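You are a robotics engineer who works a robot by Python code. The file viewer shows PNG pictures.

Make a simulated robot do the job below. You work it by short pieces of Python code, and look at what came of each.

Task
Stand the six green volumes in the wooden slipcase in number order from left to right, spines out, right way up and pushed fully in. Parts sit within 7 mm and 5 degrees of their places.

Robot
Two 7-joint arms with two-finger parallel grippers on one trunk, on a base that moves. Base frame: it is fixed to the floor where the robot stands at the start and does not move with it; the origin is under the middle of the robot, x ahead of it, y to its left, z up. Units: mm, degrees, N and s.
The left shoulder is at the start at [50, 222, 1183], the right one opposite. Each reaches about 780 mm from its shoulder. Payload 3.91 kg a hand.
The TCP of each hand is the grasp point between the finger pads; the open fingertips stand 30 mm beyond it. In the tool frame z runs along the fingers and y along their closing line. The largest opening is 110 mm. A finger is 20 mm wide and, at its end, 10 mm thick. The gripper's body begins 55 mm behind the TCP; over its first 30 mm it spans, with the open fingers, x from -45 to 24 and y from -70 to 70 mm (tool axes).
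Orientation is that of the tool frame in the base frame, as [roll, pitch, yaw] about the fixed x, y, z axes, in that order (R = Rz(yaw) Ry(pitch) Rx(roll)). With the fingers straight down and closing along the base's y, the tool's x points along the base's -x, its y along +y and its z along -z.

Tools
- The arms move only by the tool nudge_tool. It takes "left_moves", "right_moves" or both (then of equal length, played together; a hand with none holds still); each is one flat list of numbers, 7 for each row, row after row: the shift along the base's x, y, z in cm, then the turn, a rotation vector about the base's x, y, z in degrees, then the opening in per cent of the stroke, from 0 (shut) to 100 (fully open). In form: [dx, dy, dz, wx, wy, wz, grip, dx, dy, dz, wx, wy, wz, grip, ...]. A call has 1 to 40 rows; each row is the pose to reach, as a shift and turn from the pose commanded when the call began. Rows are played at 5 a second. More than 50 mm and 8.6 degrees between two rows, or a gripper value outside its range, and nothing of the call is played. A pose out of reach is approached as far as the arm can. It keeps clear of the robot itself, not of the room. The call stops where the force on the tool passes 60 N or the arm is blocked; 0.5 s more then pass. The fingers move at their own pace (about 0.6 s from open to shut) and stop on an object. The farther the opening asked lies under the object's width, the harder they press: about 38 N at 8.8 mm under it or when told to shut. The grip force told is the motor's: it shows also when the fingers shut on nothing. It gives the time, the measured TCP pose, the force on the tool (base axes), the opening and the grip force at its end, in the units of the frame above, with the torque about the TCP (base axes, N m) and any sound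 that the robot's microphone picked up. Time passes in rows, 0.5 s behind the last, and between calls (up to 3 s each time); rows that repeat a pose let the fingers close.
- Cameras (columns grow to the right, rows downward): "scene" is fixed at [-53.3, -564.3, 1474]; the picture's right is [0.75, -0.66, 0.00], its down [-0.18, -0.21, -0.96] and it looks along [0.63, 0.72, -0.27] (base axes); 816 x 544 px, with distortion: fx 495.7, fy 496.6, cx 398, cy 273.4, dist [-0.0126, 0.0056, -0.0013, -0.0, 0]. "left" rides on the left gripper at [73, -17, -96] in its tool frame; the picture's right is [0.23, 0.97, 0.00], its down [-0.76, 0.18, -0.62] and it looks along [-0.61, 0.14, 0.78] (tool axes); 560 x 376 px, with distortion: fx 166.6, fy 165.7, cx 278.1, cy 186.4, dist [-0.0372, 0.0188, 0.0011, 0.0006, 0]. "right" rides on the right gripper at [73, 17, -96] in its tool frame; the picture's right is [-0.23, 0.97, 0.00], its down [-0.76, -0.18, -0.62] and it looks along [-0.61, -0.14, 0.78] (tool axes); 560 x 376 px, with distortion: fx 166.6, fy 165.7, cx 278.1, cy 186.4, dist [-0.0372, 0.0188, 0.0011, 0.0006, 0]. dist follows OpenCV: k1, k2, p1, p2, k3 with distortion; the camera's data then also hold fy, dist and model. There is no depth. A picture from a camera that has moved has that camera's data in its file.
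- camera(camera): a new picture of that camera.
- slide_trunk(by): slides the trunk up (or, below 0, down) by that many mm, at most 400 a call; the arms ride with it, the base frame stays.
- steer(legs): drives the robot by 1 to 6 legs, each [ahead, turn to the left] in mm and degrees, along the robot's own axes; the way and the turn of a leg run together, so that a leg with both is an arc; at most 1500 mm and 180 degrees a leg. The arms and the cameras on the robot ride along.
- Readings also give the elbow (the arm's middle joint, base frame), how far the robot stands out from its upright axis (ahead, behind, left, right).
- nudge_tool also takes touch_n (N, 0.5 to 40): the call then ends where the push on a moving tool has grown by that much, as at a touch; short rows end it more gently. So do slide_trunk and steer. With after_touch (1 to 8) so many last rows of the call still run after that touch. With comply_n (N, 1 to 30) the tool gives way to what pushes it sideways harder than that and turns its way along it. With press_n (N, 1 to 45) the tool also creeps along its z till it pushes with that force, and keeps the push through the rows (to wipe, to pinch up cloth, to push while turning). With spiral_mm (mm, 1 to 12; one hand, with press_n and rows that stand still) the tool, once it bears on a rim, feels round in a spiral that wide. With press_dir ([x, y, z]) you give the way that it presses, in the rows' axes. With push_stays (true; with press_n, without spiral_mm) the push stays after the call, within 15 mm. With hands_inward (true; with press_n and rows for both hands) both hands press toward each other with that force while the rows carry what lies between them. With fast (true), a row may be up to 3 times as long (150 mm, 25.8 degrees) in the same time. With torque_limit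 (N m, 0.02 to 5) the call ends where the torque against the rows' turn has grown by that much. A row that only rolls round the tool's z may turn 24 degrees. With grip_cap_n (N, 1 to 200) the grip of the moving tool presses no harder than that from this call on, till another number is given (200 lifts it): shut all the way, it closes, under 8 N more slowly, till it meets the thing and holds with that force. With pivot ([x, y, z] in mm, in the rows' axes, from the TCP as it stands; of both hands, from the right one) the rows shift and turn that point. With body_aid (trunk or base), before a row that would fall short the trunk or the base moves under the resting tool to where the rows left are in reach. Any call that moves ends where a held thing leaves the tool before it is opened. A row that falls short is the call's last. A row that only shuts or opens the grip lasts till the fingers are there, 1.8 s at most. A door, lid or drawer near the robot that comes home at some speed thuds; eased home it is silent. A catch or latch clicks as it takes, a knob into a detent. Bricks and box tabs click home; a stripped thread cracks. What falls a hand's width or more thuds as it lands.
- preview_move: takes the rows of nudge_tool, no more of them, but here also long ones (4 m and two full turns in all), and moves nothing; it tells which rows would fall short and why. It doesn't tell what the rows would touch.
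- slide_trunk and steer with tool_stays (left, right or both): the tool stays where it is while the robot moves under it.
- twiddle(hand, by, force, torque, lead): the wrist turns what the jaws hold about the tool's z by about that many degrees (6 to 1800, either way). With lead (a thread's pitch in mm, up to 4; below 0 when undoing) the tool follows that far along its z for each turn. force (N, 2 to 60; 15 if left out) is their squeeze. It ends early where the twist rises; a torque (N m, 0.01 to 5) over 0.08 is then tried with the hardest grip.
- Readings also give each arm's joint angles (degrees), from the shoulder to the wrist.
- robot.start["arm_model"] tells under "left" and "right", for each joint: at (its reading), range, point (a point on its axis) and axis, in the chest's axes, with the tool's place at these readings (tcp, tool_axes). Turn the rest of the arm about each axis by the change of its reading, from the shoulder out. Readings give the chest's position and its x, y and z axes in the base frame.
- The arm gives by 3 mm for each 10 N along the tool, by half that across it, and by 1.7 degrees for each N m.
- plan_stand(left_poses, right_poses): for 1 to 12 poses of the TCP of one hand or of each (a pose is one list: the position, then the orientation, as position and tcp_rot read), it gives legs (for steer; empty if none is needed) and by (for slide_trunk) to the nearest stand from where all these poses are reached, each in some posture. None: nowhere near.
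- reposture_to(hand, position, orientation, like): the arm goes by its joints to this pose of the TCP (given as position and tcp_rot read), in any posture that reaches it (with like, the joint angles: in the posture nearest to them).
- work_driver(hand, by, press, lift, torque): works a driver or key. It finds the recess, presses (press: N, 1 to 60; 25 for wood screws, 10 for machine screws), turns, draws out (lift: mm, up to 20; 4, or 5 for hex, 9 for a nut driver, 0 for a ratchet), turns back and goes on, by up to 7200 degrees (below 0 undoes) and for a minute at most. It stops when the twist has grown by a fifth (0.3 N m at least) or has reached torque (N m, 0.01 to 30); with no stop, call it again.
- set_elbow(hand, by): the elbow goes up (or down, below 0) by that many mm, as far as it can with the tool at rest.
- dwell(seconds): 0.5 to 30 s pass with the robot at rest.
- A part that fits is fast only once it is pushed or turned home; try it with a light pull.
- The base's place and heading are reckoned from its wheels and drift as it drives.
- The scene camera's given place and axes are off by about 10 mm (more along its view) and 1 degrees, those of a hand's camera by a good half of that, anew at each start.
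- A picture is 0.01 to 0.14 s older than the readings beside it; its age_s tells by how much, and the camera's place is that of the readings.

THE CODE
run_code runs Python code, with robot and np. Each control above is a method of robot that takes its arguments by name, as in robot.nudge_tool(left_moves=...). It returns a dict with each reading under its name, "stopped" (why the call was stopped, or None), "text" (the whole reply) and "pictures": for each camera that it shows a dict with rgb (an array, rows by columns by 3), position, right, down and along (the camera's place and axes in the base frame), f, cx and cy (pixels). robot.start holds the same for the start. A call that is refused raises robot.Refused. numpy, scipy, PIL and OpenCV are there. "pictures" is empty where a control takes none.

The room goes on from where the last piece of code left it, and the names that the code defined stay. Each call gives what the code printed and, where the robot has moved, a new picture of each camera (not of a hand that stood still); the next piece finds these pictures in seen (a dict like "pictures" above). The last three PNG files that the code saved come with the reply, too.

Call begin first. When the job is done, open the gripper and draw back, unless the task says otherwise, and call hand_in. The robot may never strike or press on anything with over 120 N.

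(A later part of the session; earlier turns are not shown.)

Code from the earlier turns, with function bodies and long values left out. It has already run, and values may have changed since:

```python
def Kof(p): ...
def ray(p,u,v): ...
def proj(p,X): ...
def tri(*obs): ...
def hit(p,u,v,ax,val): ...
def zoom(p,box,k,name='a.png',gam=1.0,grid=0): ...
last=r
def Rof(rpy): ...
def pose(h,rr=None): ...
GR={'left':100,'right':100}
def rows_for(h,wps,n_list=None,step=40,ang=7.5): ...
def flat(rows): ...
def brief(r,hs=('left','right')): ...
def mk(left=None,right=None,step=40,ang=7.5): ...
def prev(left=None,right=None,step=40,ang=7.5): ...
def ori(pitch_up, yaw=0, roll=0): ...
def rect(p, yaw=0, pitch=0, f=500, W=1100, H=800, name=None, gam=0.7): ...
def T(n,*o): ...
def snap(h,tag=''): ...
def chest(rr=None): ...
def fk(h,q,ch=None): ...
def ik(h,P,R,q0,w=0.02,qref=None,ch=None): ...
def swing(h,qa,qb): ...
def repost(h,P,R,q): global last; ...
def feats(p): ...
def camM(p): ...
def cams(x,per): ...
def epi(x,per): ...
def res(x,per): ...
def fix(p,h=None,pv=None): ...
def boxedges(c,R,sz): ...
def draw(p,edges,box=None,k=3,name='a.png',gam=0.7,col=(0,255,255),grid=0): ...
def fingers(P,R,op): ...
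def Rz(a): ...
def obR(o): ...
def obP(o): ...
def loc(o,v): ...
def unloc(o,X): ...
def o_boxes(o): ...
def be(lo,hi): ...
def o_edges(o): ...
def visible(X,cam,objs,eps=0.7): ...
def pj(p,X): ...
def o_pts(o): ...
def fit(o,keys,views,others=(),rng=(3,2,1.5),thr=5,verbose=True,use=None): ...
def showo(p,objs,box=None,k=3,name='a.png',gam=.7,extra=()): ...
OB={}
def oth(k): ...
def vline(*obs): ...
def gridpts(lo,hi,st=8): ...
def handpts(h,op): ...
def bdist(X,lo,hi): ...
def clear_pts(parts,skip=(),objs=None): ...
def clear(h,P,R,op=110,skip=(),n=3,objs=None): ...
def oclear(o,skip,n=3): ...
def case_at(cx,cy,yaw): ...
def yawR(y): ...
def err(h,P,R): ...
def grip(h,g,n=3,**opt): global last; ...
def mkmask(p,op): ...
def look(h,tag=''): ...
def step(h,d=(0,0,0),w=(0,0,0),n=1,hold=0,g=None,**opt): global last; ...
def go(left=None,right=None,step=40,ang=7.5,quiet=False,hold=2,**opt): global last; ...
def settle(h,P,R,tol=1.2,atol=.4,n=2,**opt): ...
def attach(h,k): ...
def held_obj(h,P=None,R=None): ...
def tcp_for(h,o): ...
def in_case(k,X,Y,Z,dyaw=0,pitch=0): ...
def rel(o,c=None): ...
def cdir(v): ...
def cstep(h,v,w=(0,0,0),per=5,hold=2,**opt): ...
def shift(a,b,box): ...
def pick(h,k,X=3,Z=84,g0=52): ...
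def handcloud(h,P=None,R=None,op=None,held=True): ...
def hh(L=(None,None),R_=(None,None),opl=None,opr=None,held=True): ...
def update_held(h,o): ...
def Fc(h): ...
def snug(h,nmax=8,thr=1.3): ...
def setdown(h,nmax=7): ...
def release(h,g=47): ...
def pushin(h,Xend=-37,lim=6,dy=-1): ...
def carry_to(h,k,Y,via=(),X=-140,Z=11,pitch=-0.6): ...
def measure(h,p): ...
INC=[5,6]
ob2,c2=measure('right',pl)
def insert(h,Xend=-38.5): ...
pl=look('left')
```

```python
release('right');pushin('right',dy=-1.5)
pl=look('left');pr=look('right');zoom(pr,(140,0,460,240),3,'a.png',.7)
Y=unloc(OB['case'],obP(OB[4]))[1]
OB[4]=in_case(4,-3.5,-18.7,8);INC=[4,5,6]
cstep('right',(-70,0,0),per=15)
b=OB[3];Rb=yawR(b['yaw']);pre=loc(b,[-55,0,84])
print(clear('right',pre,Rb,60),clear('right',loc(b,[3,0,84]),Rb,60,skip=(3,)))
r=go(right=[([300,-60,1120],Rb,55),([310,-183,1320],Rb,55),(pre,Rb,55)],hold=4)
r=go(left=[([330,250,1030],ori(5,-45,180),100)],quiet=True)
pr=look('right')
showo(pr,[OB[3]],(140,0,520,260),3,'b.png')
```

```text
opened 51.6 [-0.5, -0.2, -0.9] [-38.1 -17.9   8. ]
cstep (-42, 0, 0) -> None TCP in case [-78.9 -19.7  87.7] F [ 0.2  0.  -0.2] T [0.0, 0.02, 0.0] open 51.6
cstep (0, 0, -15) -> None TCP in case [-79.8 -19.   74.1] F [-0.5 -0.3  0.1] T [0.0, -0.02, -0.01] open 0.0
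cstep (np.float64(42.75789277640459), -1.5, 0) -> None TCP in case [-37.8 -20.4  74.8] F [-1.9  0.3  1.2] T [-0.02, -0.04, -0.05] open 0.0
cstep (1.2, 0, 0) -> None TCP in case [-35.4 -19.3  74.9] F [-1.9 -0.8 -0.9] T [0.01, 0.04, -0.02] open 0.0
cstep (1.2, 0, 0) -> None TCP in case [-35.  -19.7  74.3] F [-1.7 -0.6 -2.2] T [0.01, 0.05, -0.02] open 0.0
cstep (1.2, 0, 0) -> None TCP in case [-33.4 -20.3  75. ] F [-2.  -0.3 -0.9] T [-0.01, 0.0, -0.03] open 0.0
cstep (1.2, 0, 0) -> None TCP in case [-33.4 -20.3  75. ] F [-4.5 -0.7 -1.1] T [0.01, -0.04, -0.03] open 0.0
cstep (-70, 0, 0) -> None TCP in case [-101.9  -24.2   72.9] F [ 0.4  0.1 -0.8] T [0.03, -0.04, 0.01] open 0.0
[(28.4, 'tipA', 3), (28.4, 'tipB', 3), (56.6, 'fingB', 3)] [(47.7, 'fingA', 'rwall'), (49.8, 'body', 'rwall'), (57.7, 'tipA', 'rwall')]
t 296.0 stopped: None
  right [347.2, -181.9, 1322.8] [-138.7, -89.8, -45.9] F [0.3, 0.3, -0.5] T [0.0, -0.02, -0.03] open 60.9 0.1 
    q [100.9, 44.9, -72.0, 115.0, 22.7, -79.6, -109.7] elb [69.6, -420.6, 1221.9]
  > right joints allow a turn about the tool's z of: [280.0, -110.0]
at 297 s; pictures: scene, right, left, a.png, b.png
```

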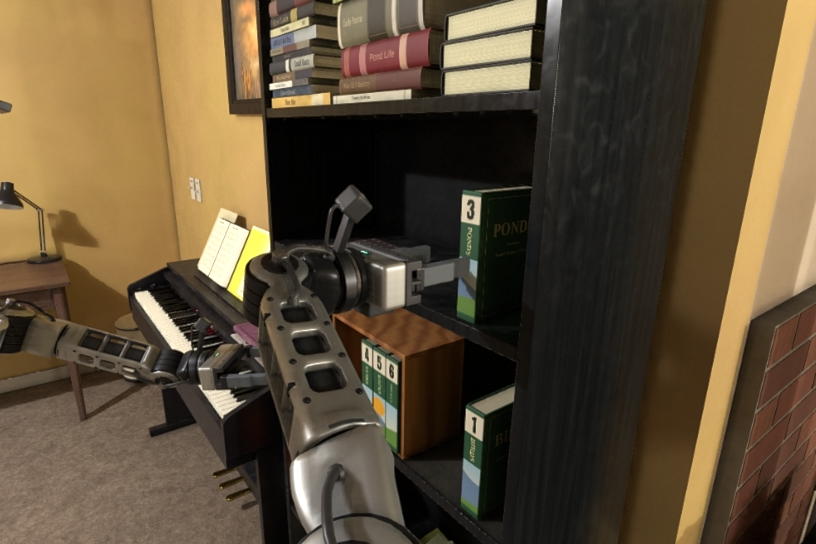

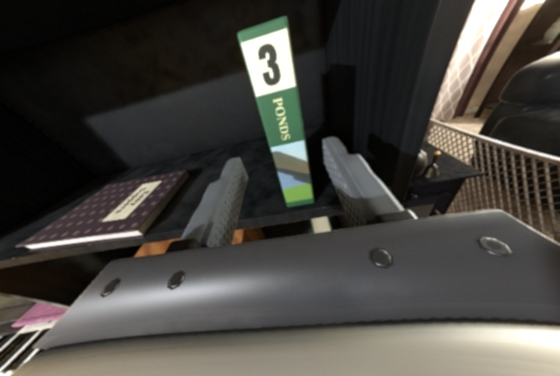

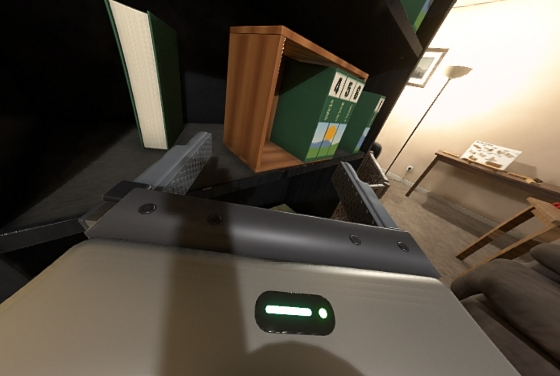

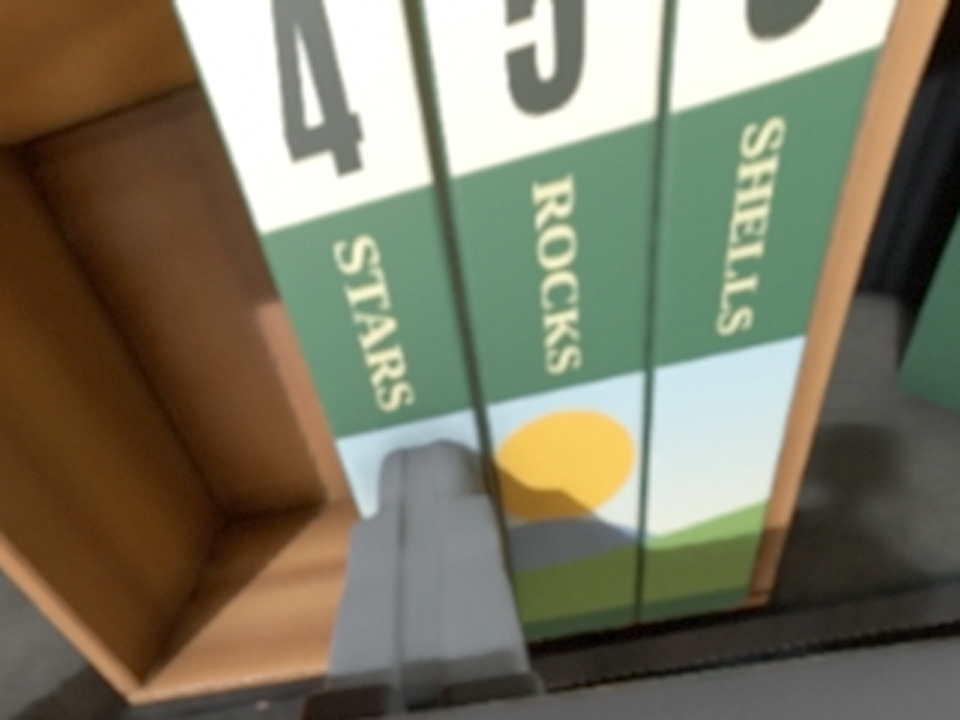

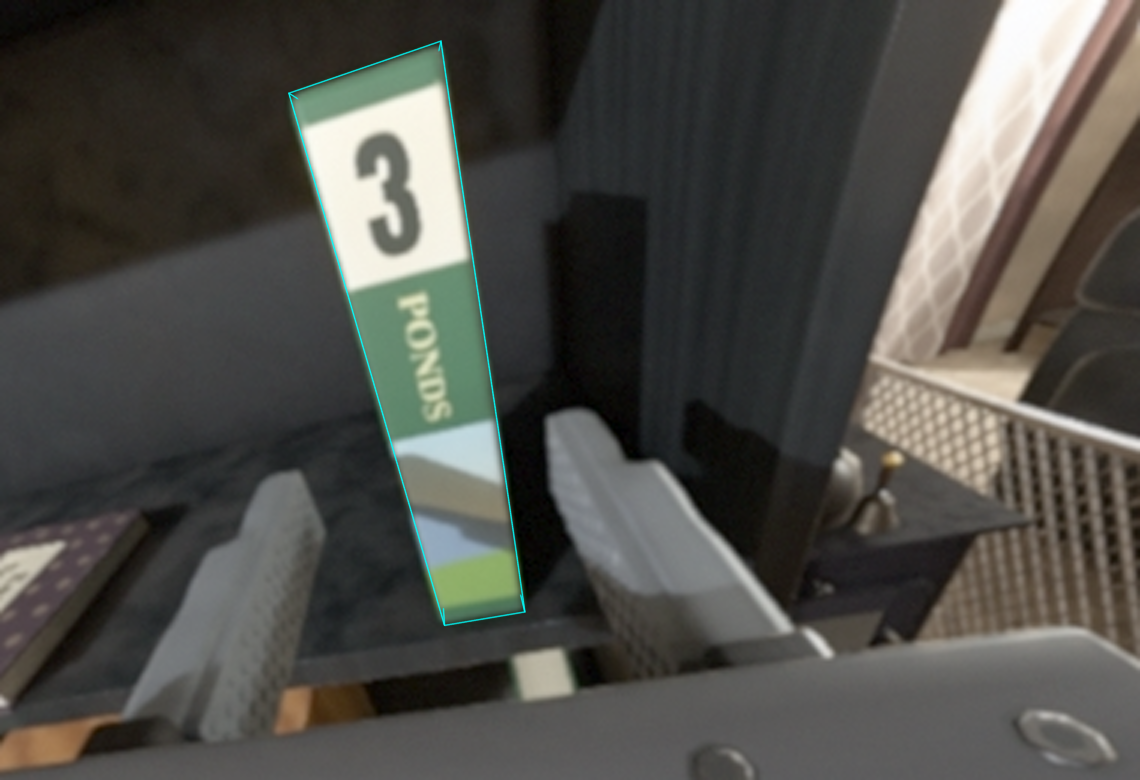

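```python
if pick('right',3):
    OB[3]['w']=last['right_opening']+.2
    P,R=pose('right')
    r=go(right=[(P+R.apply([0,0,-145]),R)],step=20,quiet=True)
    Y3=-0.5+OB[3]['w']/2+3
    carry_to('right',3,Y3,via=[([272,-40,1150],R)],Z=10,pitch=-0.1)
    pl=look('left');ob2,c2=measure('right',pl)
    showo(pl,[ob2,OB['case']]+[OB[k] for k in INC],(220,0,520,240),4,'a.png')
```

```text
settle right [-0.2 -2.   0.5] [-0.2 -0.2  0.1] F [-0.7, 0.0, -0.5] T [0.02, 0.03, -0.04]
t 303.7 stopped: None
  right [408.2, -189.9, 1321.0] [-144.5, -89.7, -40.2] F [0.0, -0.4, 0.8] T [0.0, -0.02, -0.06] open 33.7 38.4 
    q [99.0, 41.0, -73.2, 101.6, 20.1, -69.8, -112.0] elb [80.3, -406.9, 1214.8]
  > right joints allow a turn about the tool's z of: [280.0, -110.0]
in hand [-83.5   0.   -2.5] [[0.004, -0.003, 1.0], [-0.003, -1.0, -0.003], [1.0, -0.003, -0.004]]
t 306.1 stopped: None
  right [408.1, -189.7, 1331.8] [170.4, -89.8, 5.0] F [0.2, -0.1, -5.4] T [0.06, 0.27, 0.02] open 33.7 38.2 
    q [100.2, 40.5, -72.7, 100.4, 21.5, -69.6, -113.4] elb [80.6, -403.3, 1222.0]
  > right joints allow a turn about the tool's z of: [280.0, -110.0]
min clear (18.9, 'upper') hands 55.3
t 313.4 stopped: None
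  right [290.3, 81.7, 1046.2] [-98.0, -89.5, -88.3] F [-1.0, -0.1, -4.4] T [0.05, 0.32, 0.03] open 33.7 38.4 
    q [76.5, -5.3, -102.1, 93.1, -11.1, -106.8, -79.2] elb [132.5, -180.6, 1101.2]
  > right joints allow a turn about the tool's z of: [250.0, -130.0]
  settle right [ 0.4 -0.1  0.5] [-0.3  0.1 -0.1] F [-1.0, -0.1, -4.4] T [0.05, 0.32, 0.03]
{'x': 426.3, 'y': 47.8, 'z': 952.2, 'yaw': -6.2, 'd': 123.5, 'w': 235, 'h': 187.9, 't': 8, 'pitch': 0, 'roll': 0} n 96 med 0.18
{'x': 289.0, 'y': 82.7, 'z': 962.0, 'yaw': -6.1, 'd': 122.3, 'w': 33.9, 'h': 168.3, 'roll': 0.3, 'pitch': 0.1} n 43 med 0.08
{'x': 290.2, 'y': 82.7, 'z': 962.0, 'yaw': -6.1, 'd': 121, 'w': 33.9, 'h': 168.2, 'roll': 0.3, 'pitch': 0.1} n 42 med 0.05
mid height of book at spine, fore minus case mid: [np.float64(-0.1), np.float64(-0.3)]
    fore bottom R/L [[-16.9, 3.4, 8.5], [-16.9, 37.3, 8.7]]
    fore top R/L [[-16.6, 2.4, 176.7], [-16.7, 36.3, 176.9]]
    spine bottom R/L [[-137.9, 3.2, 8.7], [-137.9, 37.1, 8.9]]
    spine top R/L [[-137.6, 2.3, 176.9], [-137.7, 36.2, 177.1]]
at 313 s; pictures: scene, right, a.png
```

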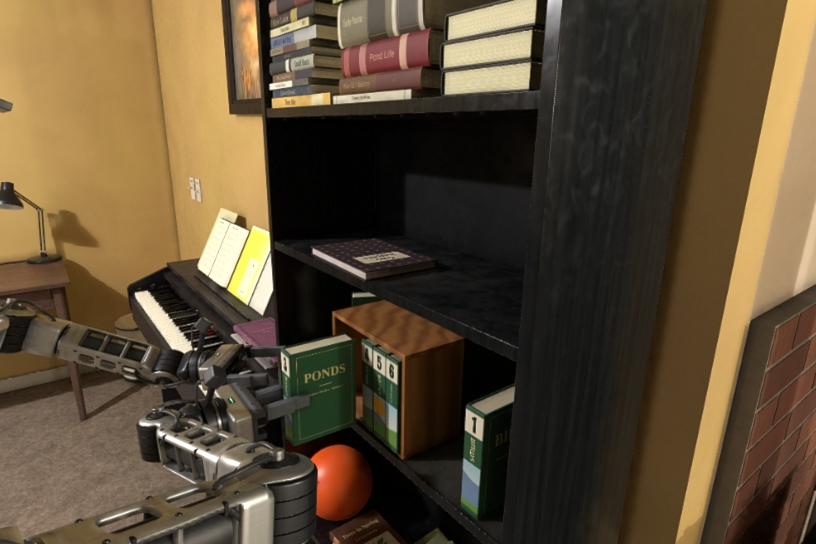

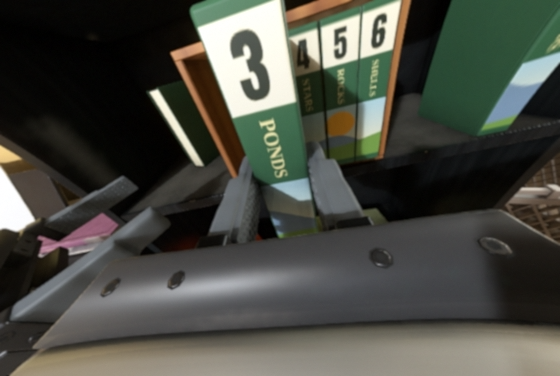

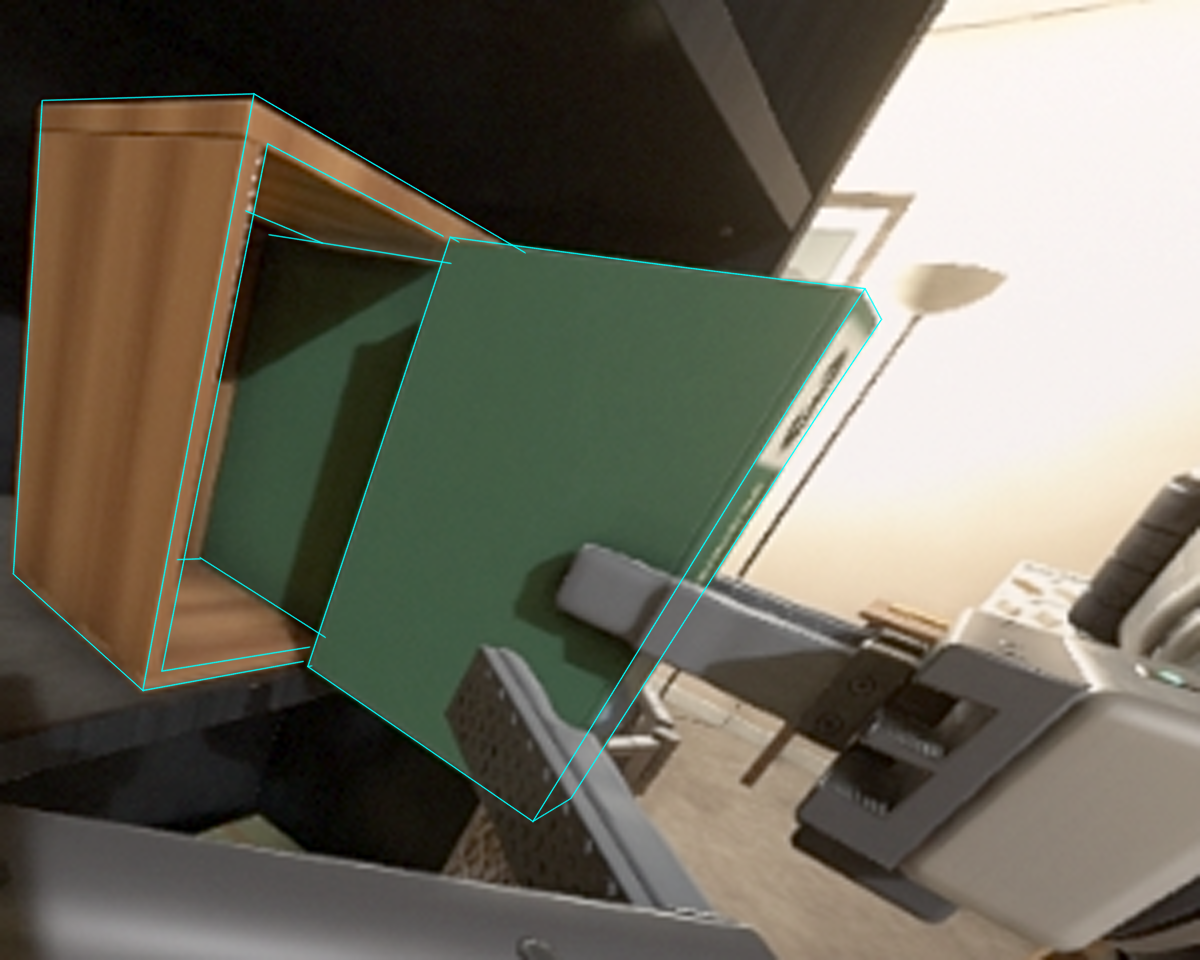

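```python
update_held('right',ob2)
cstep('right',(0,.5,0),w=(-0.3,0,0.3))
if insert('right'):
    snug('right');setdown('right')
```

```text
cstep (0, 0.5, 0) -> None TCP in case [-137.3   19.1   92.6] F [-1.2  1.  -3.7] T [0.06, 0.29, 0.02] open 33.7
hands 29.5
cstep (np.float64(29.29249053724203), 0, 0) -> None TCP in case [-107.9   21.2   92.7] F [ 0.4  0.4 -4.4] T [0.03, 0.27, 0.0] open 33.7
cstep (69.5, 0, 0) -> None TCP in case [-39.7  20.5  94. ] F [-0.4  0.1 -4.1] T [0.03, 0.32, 0.02] open 33.7
cstep (0, -1, 0) -> None TCP in case [-39.7  20.4  94. ] F [-0.2 -0.3 -4.7] T [0.04, 0.32, 0.0] open 33.7
cstep (0, -1, 0) -> None TCP in case [-39.1  18.1  92. ] F [ 1.1  1.3 -3.9] T [0.17, 0.2, 0.12] open 33.7
cstep (0, 0, -1) -> None TCP in case [-39.3  17.8  90.9] F [-0.7  0.4 -4.9] T [0.09, 0.23, 0.12] open 33.7
cstep (0, 0, -1) -> None TCP in case [-39.5  17.6  90.5] F [ 0.8  1.  -4.2] T [0.16, 0.24, 0.11] open 33.7
cstep (0, 0, -1) -> None TCP in case [-40.8  17.1  88.2] F [-0.2  2.2 -0.4] T [0.18, 0.1, 0.13] open 33.7
at 328 s; pictures: scene, right
```

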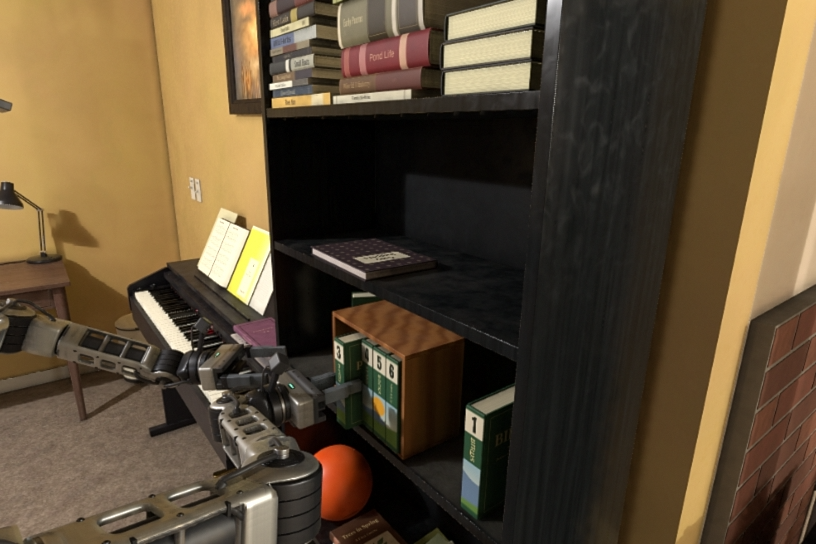

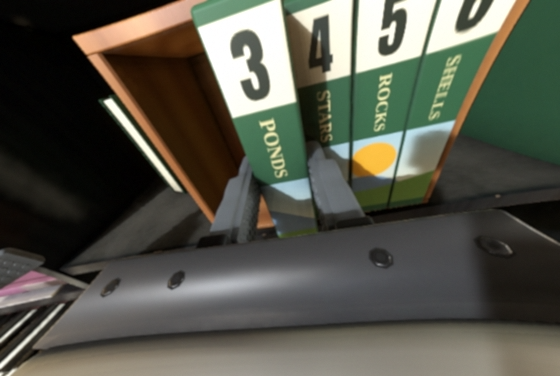

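```python
release('right');pushin('right',dy=-1.0)
pr=look('right');zoom(pr,(140,0,460,240),3,'a.png',.7)
OB[3]=in_case(3,-3.5,16.5,8);INC=[3,4,5,6]
cstep('right',(-70,0,0),per=15)
r=go(right=[([300,-60,1035],ori(0,15,180),100)],quiet=True)
r=go(left=[([380,300,1050],ori(5,-15,180),100)],quiet=True,hold=4)
B2=[look('left')]
r=go(left=[([400,250,1040],ori(10,0,180),100)],quiet=True,hold=4)
B2.append(look('left'))
b2=fit(OB[2],['x','y','yaw','w'],B2,oth(2),rng=(2,1.5,1.2))
showo(B2[0],list(OB.values()),(140,0,460,240),3,'b.png')
```

```text
opened 51.9 [-0.2, 0.2, 0.1] [-39.9  17.6   8. ]
cstep (-42, 0, 0) -> None TCP in case [-80.9  15.5  88.5] F [ 0.2  1.2 -0.7] T [0.01, 0.0, -0.02] open 51.9
cstep (0, 0, -15) -> None TCP in case [-82.2  17.4  73.8] F [ 0.2  0.  -0.1] T [-0.01, 0.0, 0.0] open 0.0
cstep (np.float64(45.181070019505825), -1.0, 0) -> None TCP in case [-36.1  19.3  74.9] F [-1.1 -0.2  0.4] T [0.0, 0.04, 0.0] open 0.0
cstep (1.2, 0, 0) -> None TCP in case [-34.5  18.   74.1] F [-2.5 -1.8  0.1] T [0.01, 0.06, -0.02] open 0.0
cstep (1.2, 0, 0) -> None TCP in case [-34.5  18.1  74. ] F [ 0.  -0.4 -0.8] T [0.0, 0.02, -0.03] open 0.0
cstep (1.2, 0, 0) -> None TCP in case [-33.9  17.9  74.6] F [-2.3  1.2 -0.1] T [0.01, 0.03, 0.02] open 0.0
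cstep (1.2, 0, 0) -> None TCP in case [-33.8  17.9  74.6] F [-5.3  1.5  1.7] T [0.02, 0.0, 0.02] open 0.0
cstep (-70, 0, 0) -> None TCP in case [-100.7   15.9   74.7] F [-1.6 -0.4  0.8] T [0.0, -0.02, 0.01] open 0.0
{'x': 665.5, 'y': 203.8, 'z': 954.5, 'yaw': 147.5, 'd': 119.8, 'w': 32.1, 'h': 165.5} n 168 med 0.21
at 348 s; pictures: scene, right, left, a.png, b.png
```

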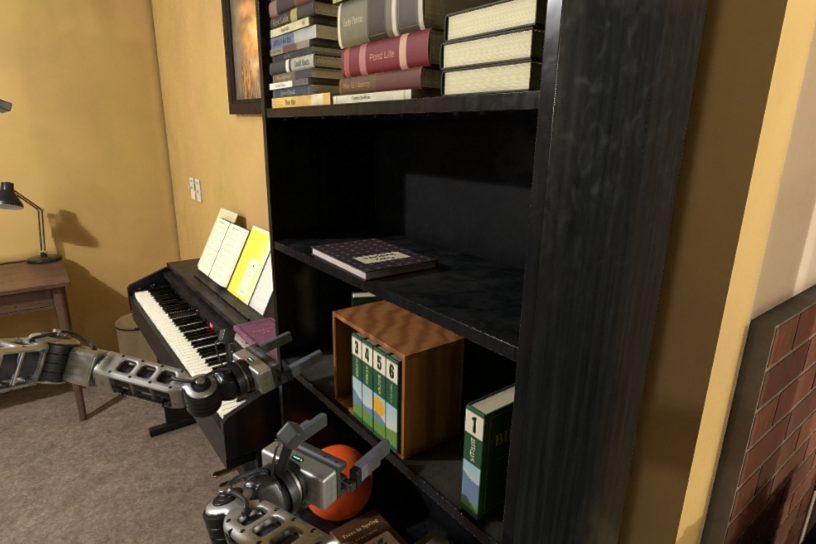

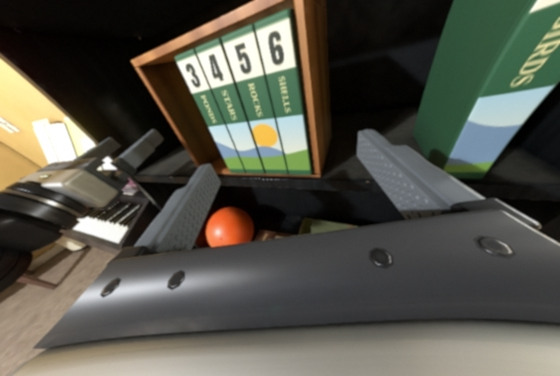

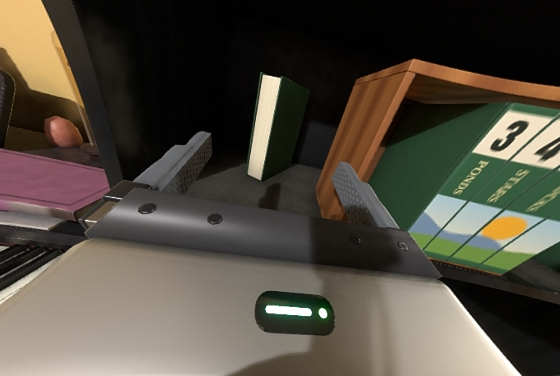

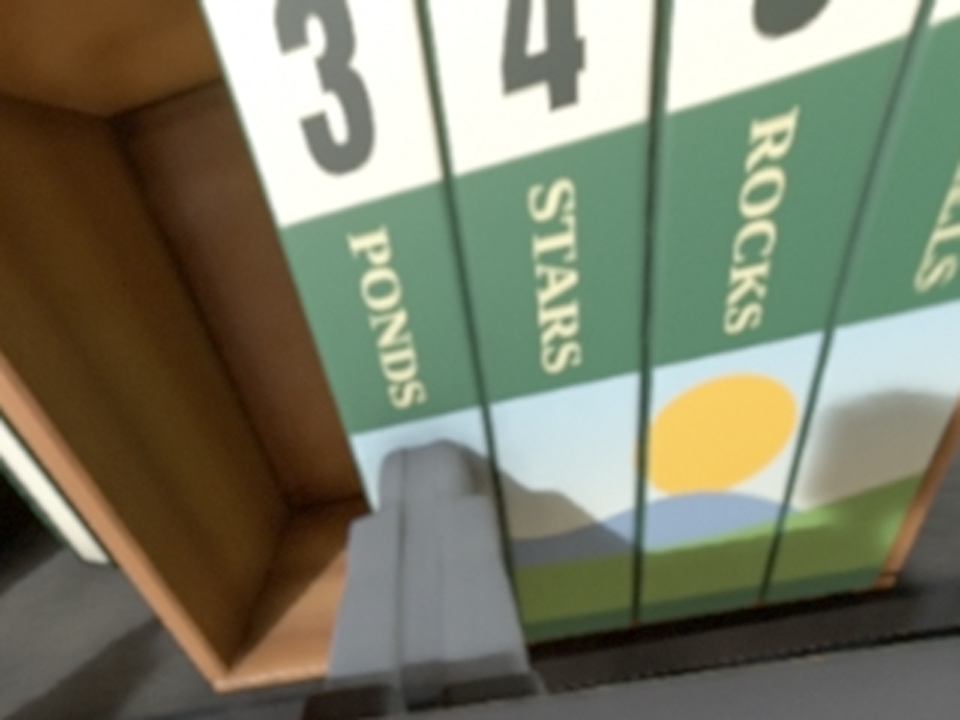

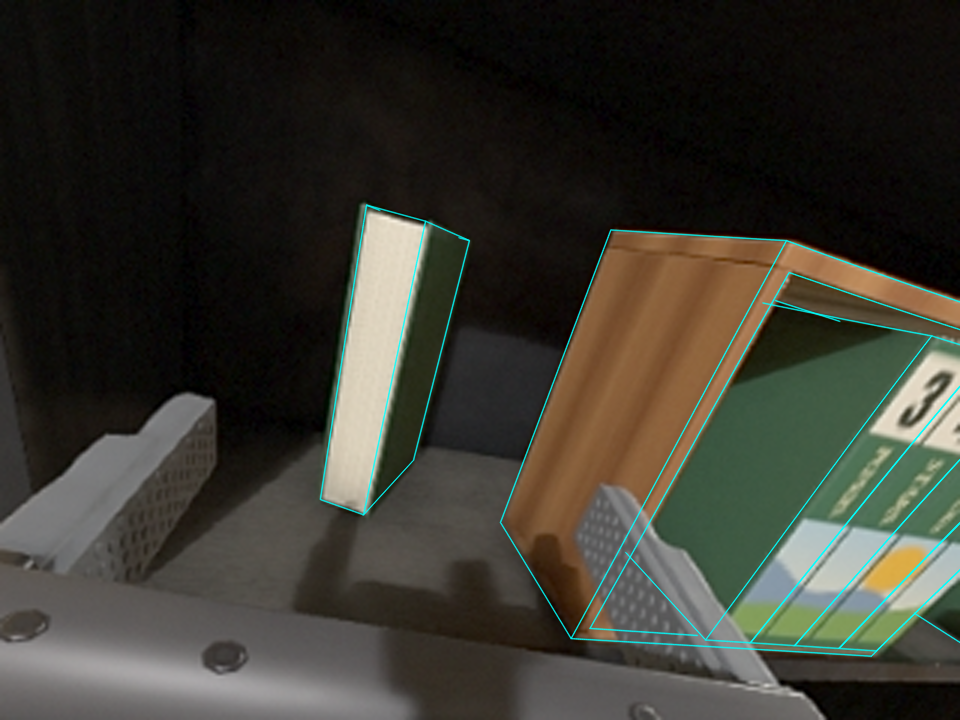

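```python
OB[2].update(x=665.3,y=204.6,z=953.2,h=167,d=121,w=35)
b=OB[2];fore=loc(b,[b['d'],0,84]);print(fore)
q=np.array(last['left_joint angles'])
for yw in(-32.4,-26,-22,-18,-14):
    R=yawR(yw);P=loc(b,[b['d']-3,0,84])
    q,e=ik('left',P,R,[58,45,-71,60,-37,-10,-66])
    print(yw,clear('left',P,R,70,skip=(2,)),clear('left',P,R,70,skip=('lwall','shelf','case'),n=1),clear('left',P+R.apply([0,0,-50]),R,70,skip=(2,),n=1),q,round(e,1),fk('left',q)[2][[3,5]].round().tolist())
```

```text
[ 563.1  269.5 1037.2]
-32.4 [(-3.8, 'body', 'lwall'), (2.7, 'wrist', 'lwall'), (20.1, 'cam', 'lwall')] [(17.5, 'tipA', 2)] [(-8.8, 'body', 'lwall')] [  73.6   18.1  -53.1    8.2  -22.    44.2 -105.8] 3.1 [[130.0, 296.0, 1105.0], [402.0, 367.0, 1038.0]]
-26 [(6.6, 'body', 'lwall'), (21.7, 'wrist', 'lwall'), (31.7, 'cam', 'lwall')] [(13.9, 'tipA', 2)] [(-2.9, 'body', 'lwall')] [  66.1   24.5  -48.4   29.2  -27.6   27.8 -100.7] 0.0 [[109.0, 328.0, 1074.0], [395.0, 351.0, 1037.0]]
-22 [(13.8, 'body', 'lwall'), (33.3, 'wrist', 'lwall'), (39.2, 'body', 'shelf')] [(11.5, 'tipA', 2)] [(6.2, 'body', 'lwall')] [ 63.2  25.7 -46.1  36.2 -31.6  19.9 -97.7] 0.0 [[102.0, 335.0, 1063.0], [389.0, 339.0, 1037.0]]
-18 [(21.6, 'body', 'lwall'), (39.2, 'body', 'shelf'), (39.2, 'wrist', 'shelf')] [(8.9, 'tipA', 2)] [(17.5, 'body', 'lwall')] [ 61.   26.1 -44.5  41.2 -36.5  12.9 -93.7] 0.0 [[97.0, 337.0, 1054.0], [385.0, 327.0, 1037.0]]
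-14 [(29.8, 'body', 'lwall'), (39.2, 'body', 'shelf'), (39.2, 'wrist', 'shelf')] [(6.2, 'tipA', 2)] [(28.1, 'body', 'lwall')] [ 78.5  31.9 -97.8  44.9 -88.5 -16.7   1.3] 0.1 [[108.0, 359.0, 1119.0], [381.0, 314.0, 1037.0]]
at 348 s; pictures: none, as the robot has not moved
```

```python
R2=yawR(-16)
mid=loc(b,[b['d']-17,0,86]);P2=mid+R2.apply([0,0,-13])
pre=P2+R2.apply([0,0,-50])
print(P2,clear('left',P2,R2,72,n=4),clear('left',pre,R2,72))
prev(left=[([420,290,1040],R2,65),(pre,R2,65),(P2,R2,65)],step=20)
r=go(left=[([420,290,1040],R2,65),(pre,R2,65)],step=20,touch_n=6,hold=4)
pl=look('left');showo(pl,list(OB.values()),(140,0,460,240),3,'b.png')
```

```text
[ 565.   263.9 1039.2] [(12.2, 'tipA', 2), (14.5, 'tipB', 2), (14.5, 'fingB', 2), (20.7, 'fingA', 2)] [(26.0, 'tipB', 2), (26.6, 'body', 'lwall'), (26.7, 'tipA', 2)]
every row is in reach
t 354.9 stopped: None
  left [516.7, 279.2, 1039.2] [96.5, -89.8, 67.4] F [-0.6, 0.2, 0.0] T [0.01, -0.01, 0.0] open 71.7 0.2 
    q [58.7, 42.1, -60.0, 66.1, -66.1, -3.6, -47.5] elb [54.6, 407.4, 1060.1]
  > left joints allow a turn about the tool's z of: [160.0, -360.0]
at 355 s; pictures: scene, left, b.png
```

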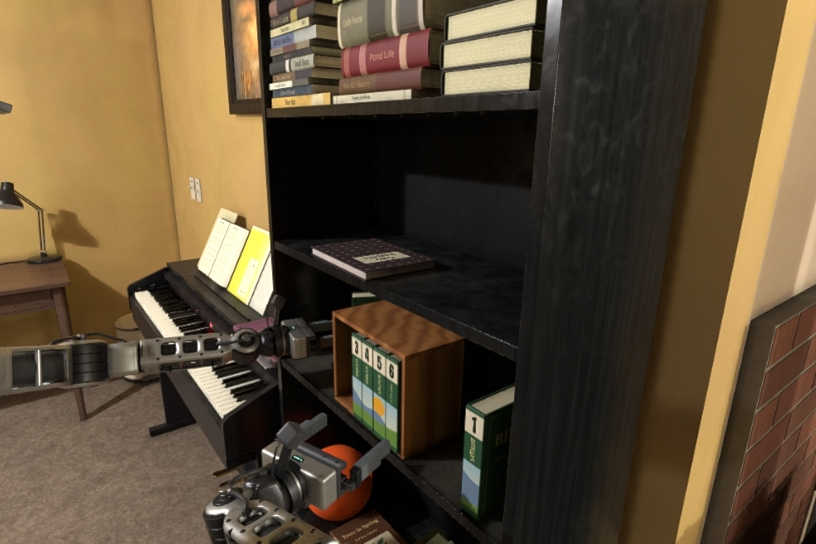

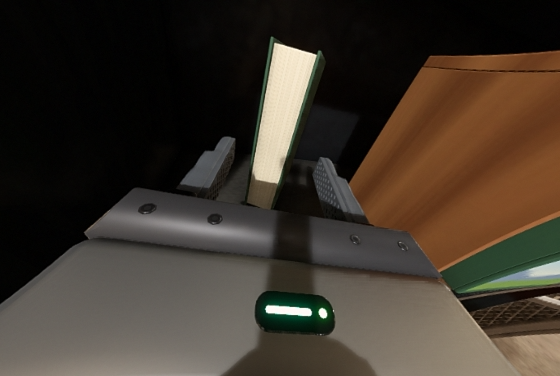

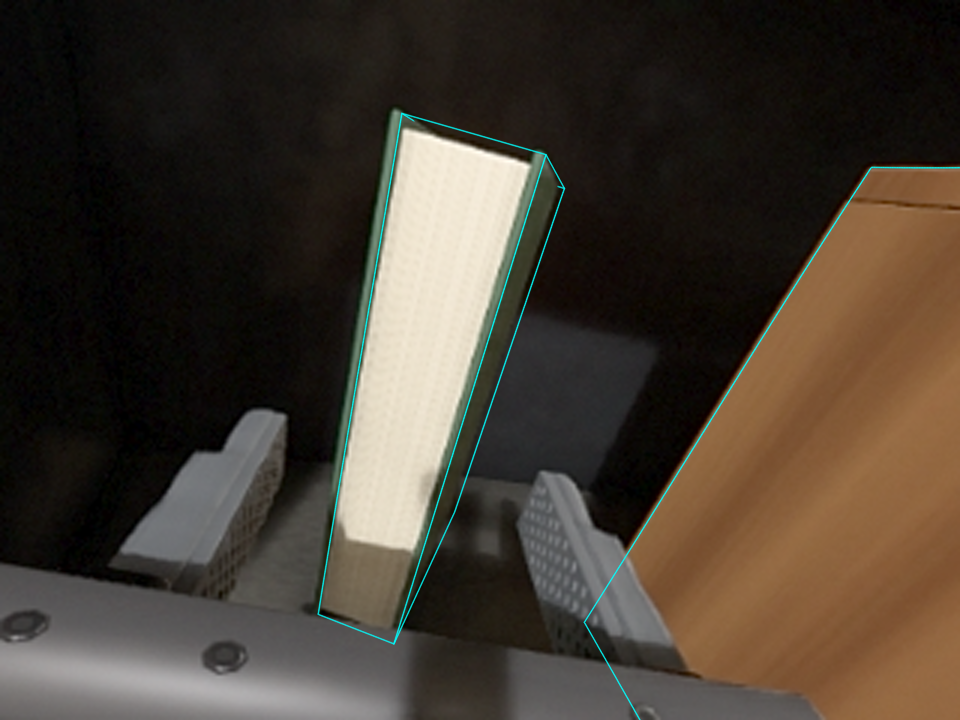

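```python
P2=P2+R2.apply([0,-1,0])
r=go(left=[(P2,R2,65)],step=6,touch_n=4,hold=3)
pl=look('left');zoom(pl,(140,0,460,240),3,'a.png',.7)
if not r['stopped']:
    rows=[[0,0,0,0,0,0,g] for g in(58,52,49,46,43,40,37,34,34)]
    r=robot.nudge_tool(left_moves=flat(rows));last=r;GR['left']=34;brief(r,['left'])
```

```text
t 357.9 stopped: None
  left [567.4, 264.3, 1039.2] [100.4, -89.8, 63.6] F [-0.2, 0.5, 0.5] T [-0.01, 0.02, 0.0] open 71.7 0.2 
    q [56.7, 21.4, -28.5, 43.9, -72.6, 13.8, -71.5] elb [95.3, 320.6, 1032.4]
  > left joints allow a turn about the tool's z of: [100.0, -340.0]
t 360.2 stopped: None
  left [565.7, 263.7, 1040.0] [-0.2, -89.9, 164.1] F [0.1, -0.3, 0.1] T [-0.04, 0.01, -0.09] open 38.4 3.7 
    q [56.3, 21.4, -28.1, 44.4, -72.5, 13.7, -72.0] elb [96.4, 318.3, 1033.2]
  > left joints allow a turn about the tool's z of: [100.0, -340.0]
at 360 s; pictures: scene, left, a.png
```

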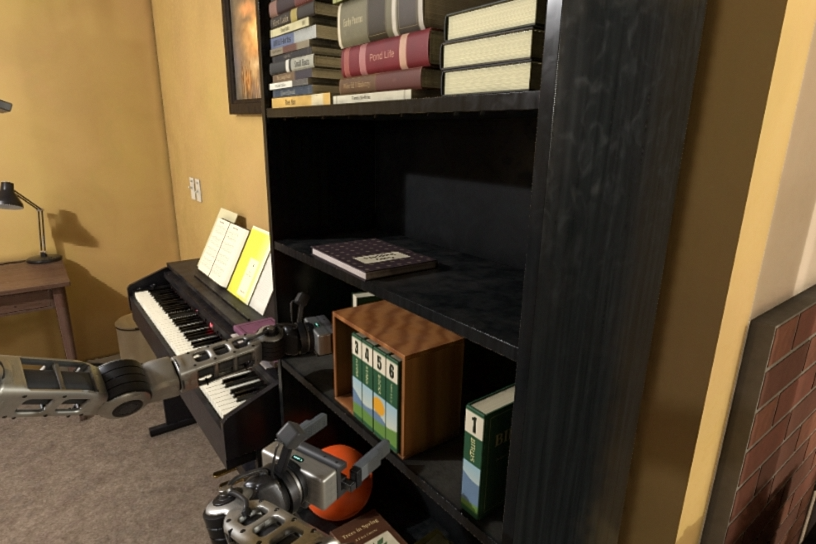

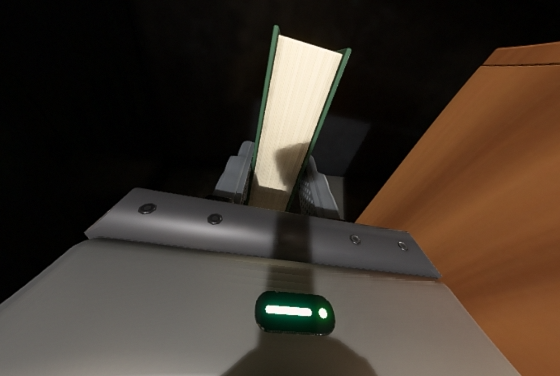

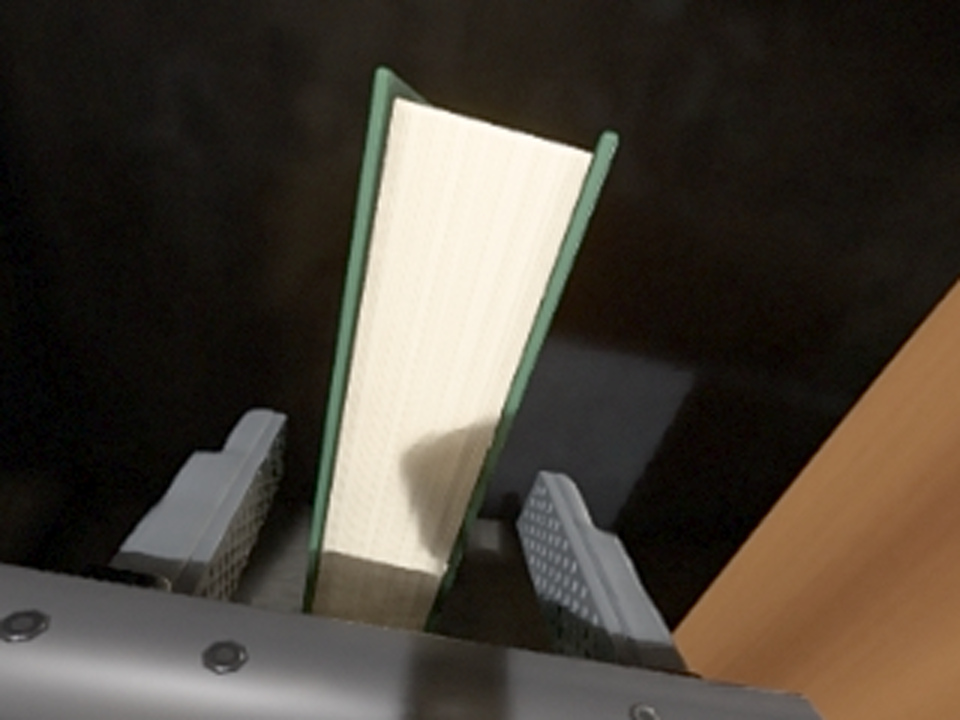

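```python
r=grip('left',0,4)
OB[2]['w']=last['left_opening']+.2
P,R=pose('left')
yw=np.degrees(np.arctan2(*R.apply([0,0,1])[[1,0]]))
sp=P+R.apply([0,0,121-3]);OB[2].update(x=sp[0],y=sp[1],yaw=yw+180)
attach('left',2)
r=step('left',(0,0,10),n=3,hold=4);brief(r,['left'])
P,R=pose('left')
wps=[([470,275,1049],R),([400,285,1049],R),([295,290,1049],R)]
for w in wps: print(clear('left',np.array(w[0]),R,38,skip=(2,),n=2),oclear(held_obj('left',np.array(w[0]),R),(2,'shelf'),2))
prev(left=wps,step=15)
```

```text
t 361.5 stopped: None
  left [567.0, 263.9, 1039.3] [7.9, -89.7, 156.0] F [-1.5, -0.4, 0.3] T [0.09, -0.08, 0.0] open 36.8 38.1 
    q [56.3, 21.2, -27.8, 44.2, -72.4, 13.7, -72.4] elb [92.6, 319.5, 1029.5]
  > left joints allow a turn about the tool's z of: [100.0, -340.0]
in hand [-86.7   0.  117.6] [[0.005, -0.001, 1.0], [0.0, 1.0, 0.001], [-1.0, 0.0, 0.005]]
t 363.7 stopped: None
  left [567.3, 264.2, 1048.2] [-142.3, -89.8, -53.7] F [0.4, 0.3, -5.8] T [0.08, 0.28, 0.0] open 36.8 37.9 
    q [57.9, 23.3, -33.0, 45.7, -74.7, 12.0, -65.2] elb [96.9, 328.3, 1039.2]
  > left joints allow a turn about the tool's z of: [110.0, -340.0]
[(42.2, 'body', 'lwall'), (51.9, 'body', 'shelf')] [(75.2, 'case'), (87.0, 'upper')]
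[(84.1, 'body', 'lwall'), (85.5, 'fingB', 'lwall')] [(76.9, 'case'), (87.3, 'upper')]
[(138.3, 'tipB', 'shelf'), (145.4, 'tipB', 'lwall')] [(82.0, 'case'), (91.1, 'upper')]
every row is in reach
at 364 s; pictures: scene, right, left
```

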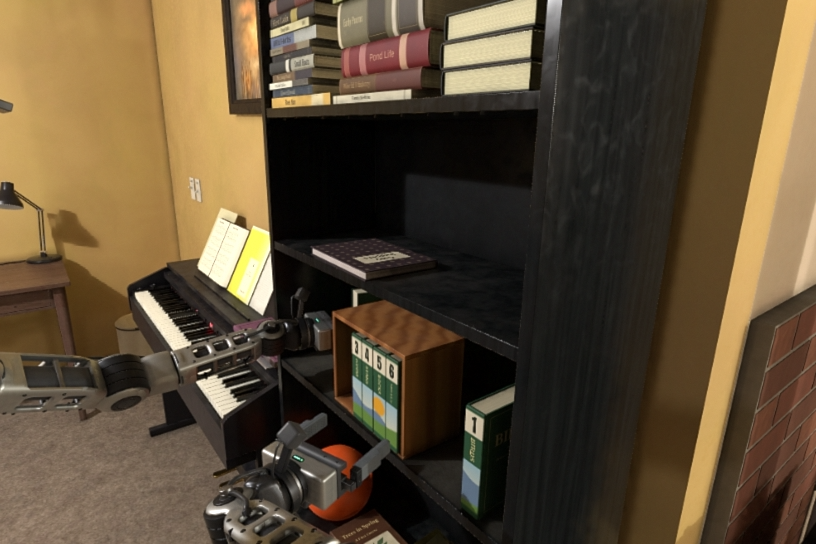

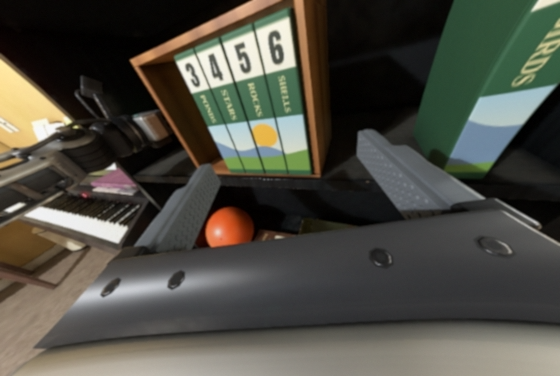

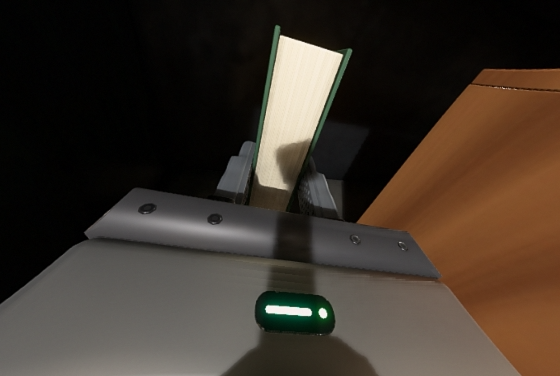

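```python
r=go(left=wps,step=15,touch_n=6)
HL=np.array([230,130,1020.]);RL=yawR(-90)
oh=held_obj('left',HL,RL);print(obP(oh),oh['yaw'])
HR=loc(oh,[3,0,84]);RR=yawR(90);print(HR)
for h,P,R,q0 in(('left',HL,RL,[80,60,-100,100,-140,-40,40]),('right',HR,RR,[80,60,-100,100,-140,-40,40])):
    q,e=ik(h,P,R,q0);print(h,q,e,fk(h,q)[2][3])
wl=[([275,230,1030],ori(10,-45,180)),([250,170,1020],ori(8,-70,180)),(HL,RL)]
wr=[([290,-130,1030],ori(15,35,180)),([260,-110,1020],ori(12,65,180)),(HR+[0,-90,0],RR)]
prev(left=wl,right=wr,step=25,ang=5)
```

```text
t 375.8 stopped: None
  left [295.9, 287.8, 1051.6] [-160.6, -89.8, -35.3] F [-0.5, 0.1, -5.2] T [0.11, 0.27, 0.04] open 36.8 37.4 
    q [62.6, 83.2, -87.3, 123.8, -47.7, -32.7, -54.7] elb [-97.9, 513.2, 1148.8]
  > left joints allow a turn about the tool's z of: [120.0, -230.0]
[230.   12.4 933.3] 90.00021385220379
[ 229.9   15.  1017.3]
left [  89.4   58.3 -119.1   96.3 -162.   -56.4   54. ] 0.008861502310703758 [  23.8  463.4 1162.4]
right [  83.9   38.4 -112.    97.9 -150.7  -36.6   45.5] 0.004933501777744795 [  90.6 -395.8 1140.4]
every row is in reach
at 376 s; pictures: scene, right, left
```

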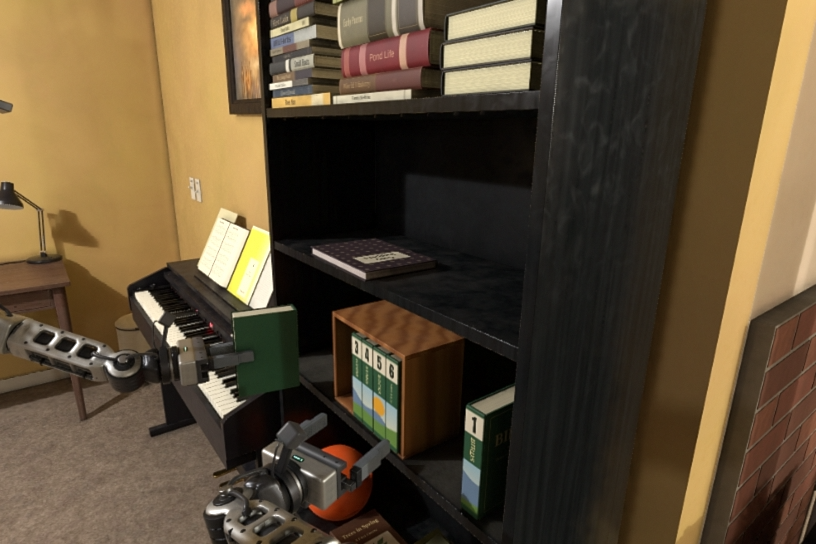

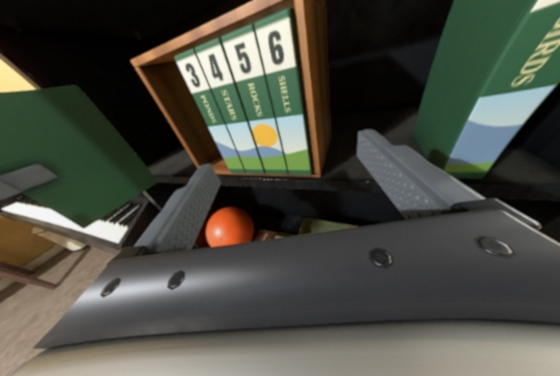

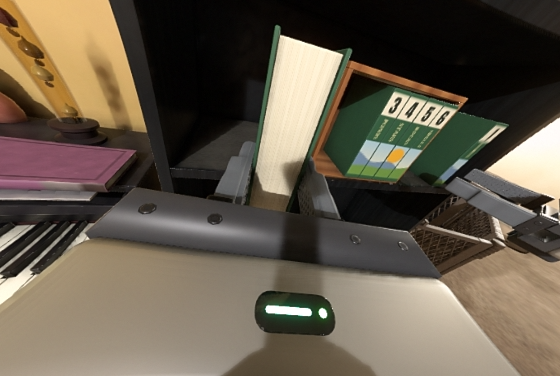

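```python
HL=np.array([225,85,1000.]);oh=held_obj('left',HL,RL);HR=loc(oh,[3,0,84])
wl=[([275,220,1020],ori(10,-45,180)),([250,140,1005],ori(8,-70,180)),(HL,RL)]
wr=[([290,-140,1020],ori(15,35,180)),([260,-130,1000],ori(12,65,180)),(HR+[0,-80,0],RR)]
rr=robot.preview_move(**mk(wl,wr,20,4));print(rr['text'])
if 'every row' in rr['text']:
    r=go(left=wl,right=wr,step=20,ang=4,hold=4)
    pr=look('right');oh=held_obj('left');showo(pr,[oh],(140,0,460,260),3,'a.png')
```

```text
every row is in reach
t 381.3 stopped: None
  left [222.6, 85.6, 998.0] [-48.4, -89.8, 138.6] F [0.2, 0.5, -5.5] T [0.31, 0.05, 0.0] open 36.8 37.8 
    q [85.4, 52.8, -118.4, 98.2, -157.3, -50.0, 47.0] elb [45.7, 445.9, 1150.6]
  right [223.2, -108.0, 996.5] [-132.3, -89.7, 42.3] F [-0.7, 0.4, -0.1] T [-0.02, -0.02, -0.02] open 109.8 0.0 
    q [96.2, 49.0, -134.6, 95.9, -147.3, -57.4, 40.4] elb [54.1, -441.4, 1185.4]
  > left joints allow a turn about the tool's z of: [220.0, -140.0]
  > right joints allow a turn about the tool's z of: [140.0, -220.0]
at 381 s; pictures: scene, right, left, a.png
```

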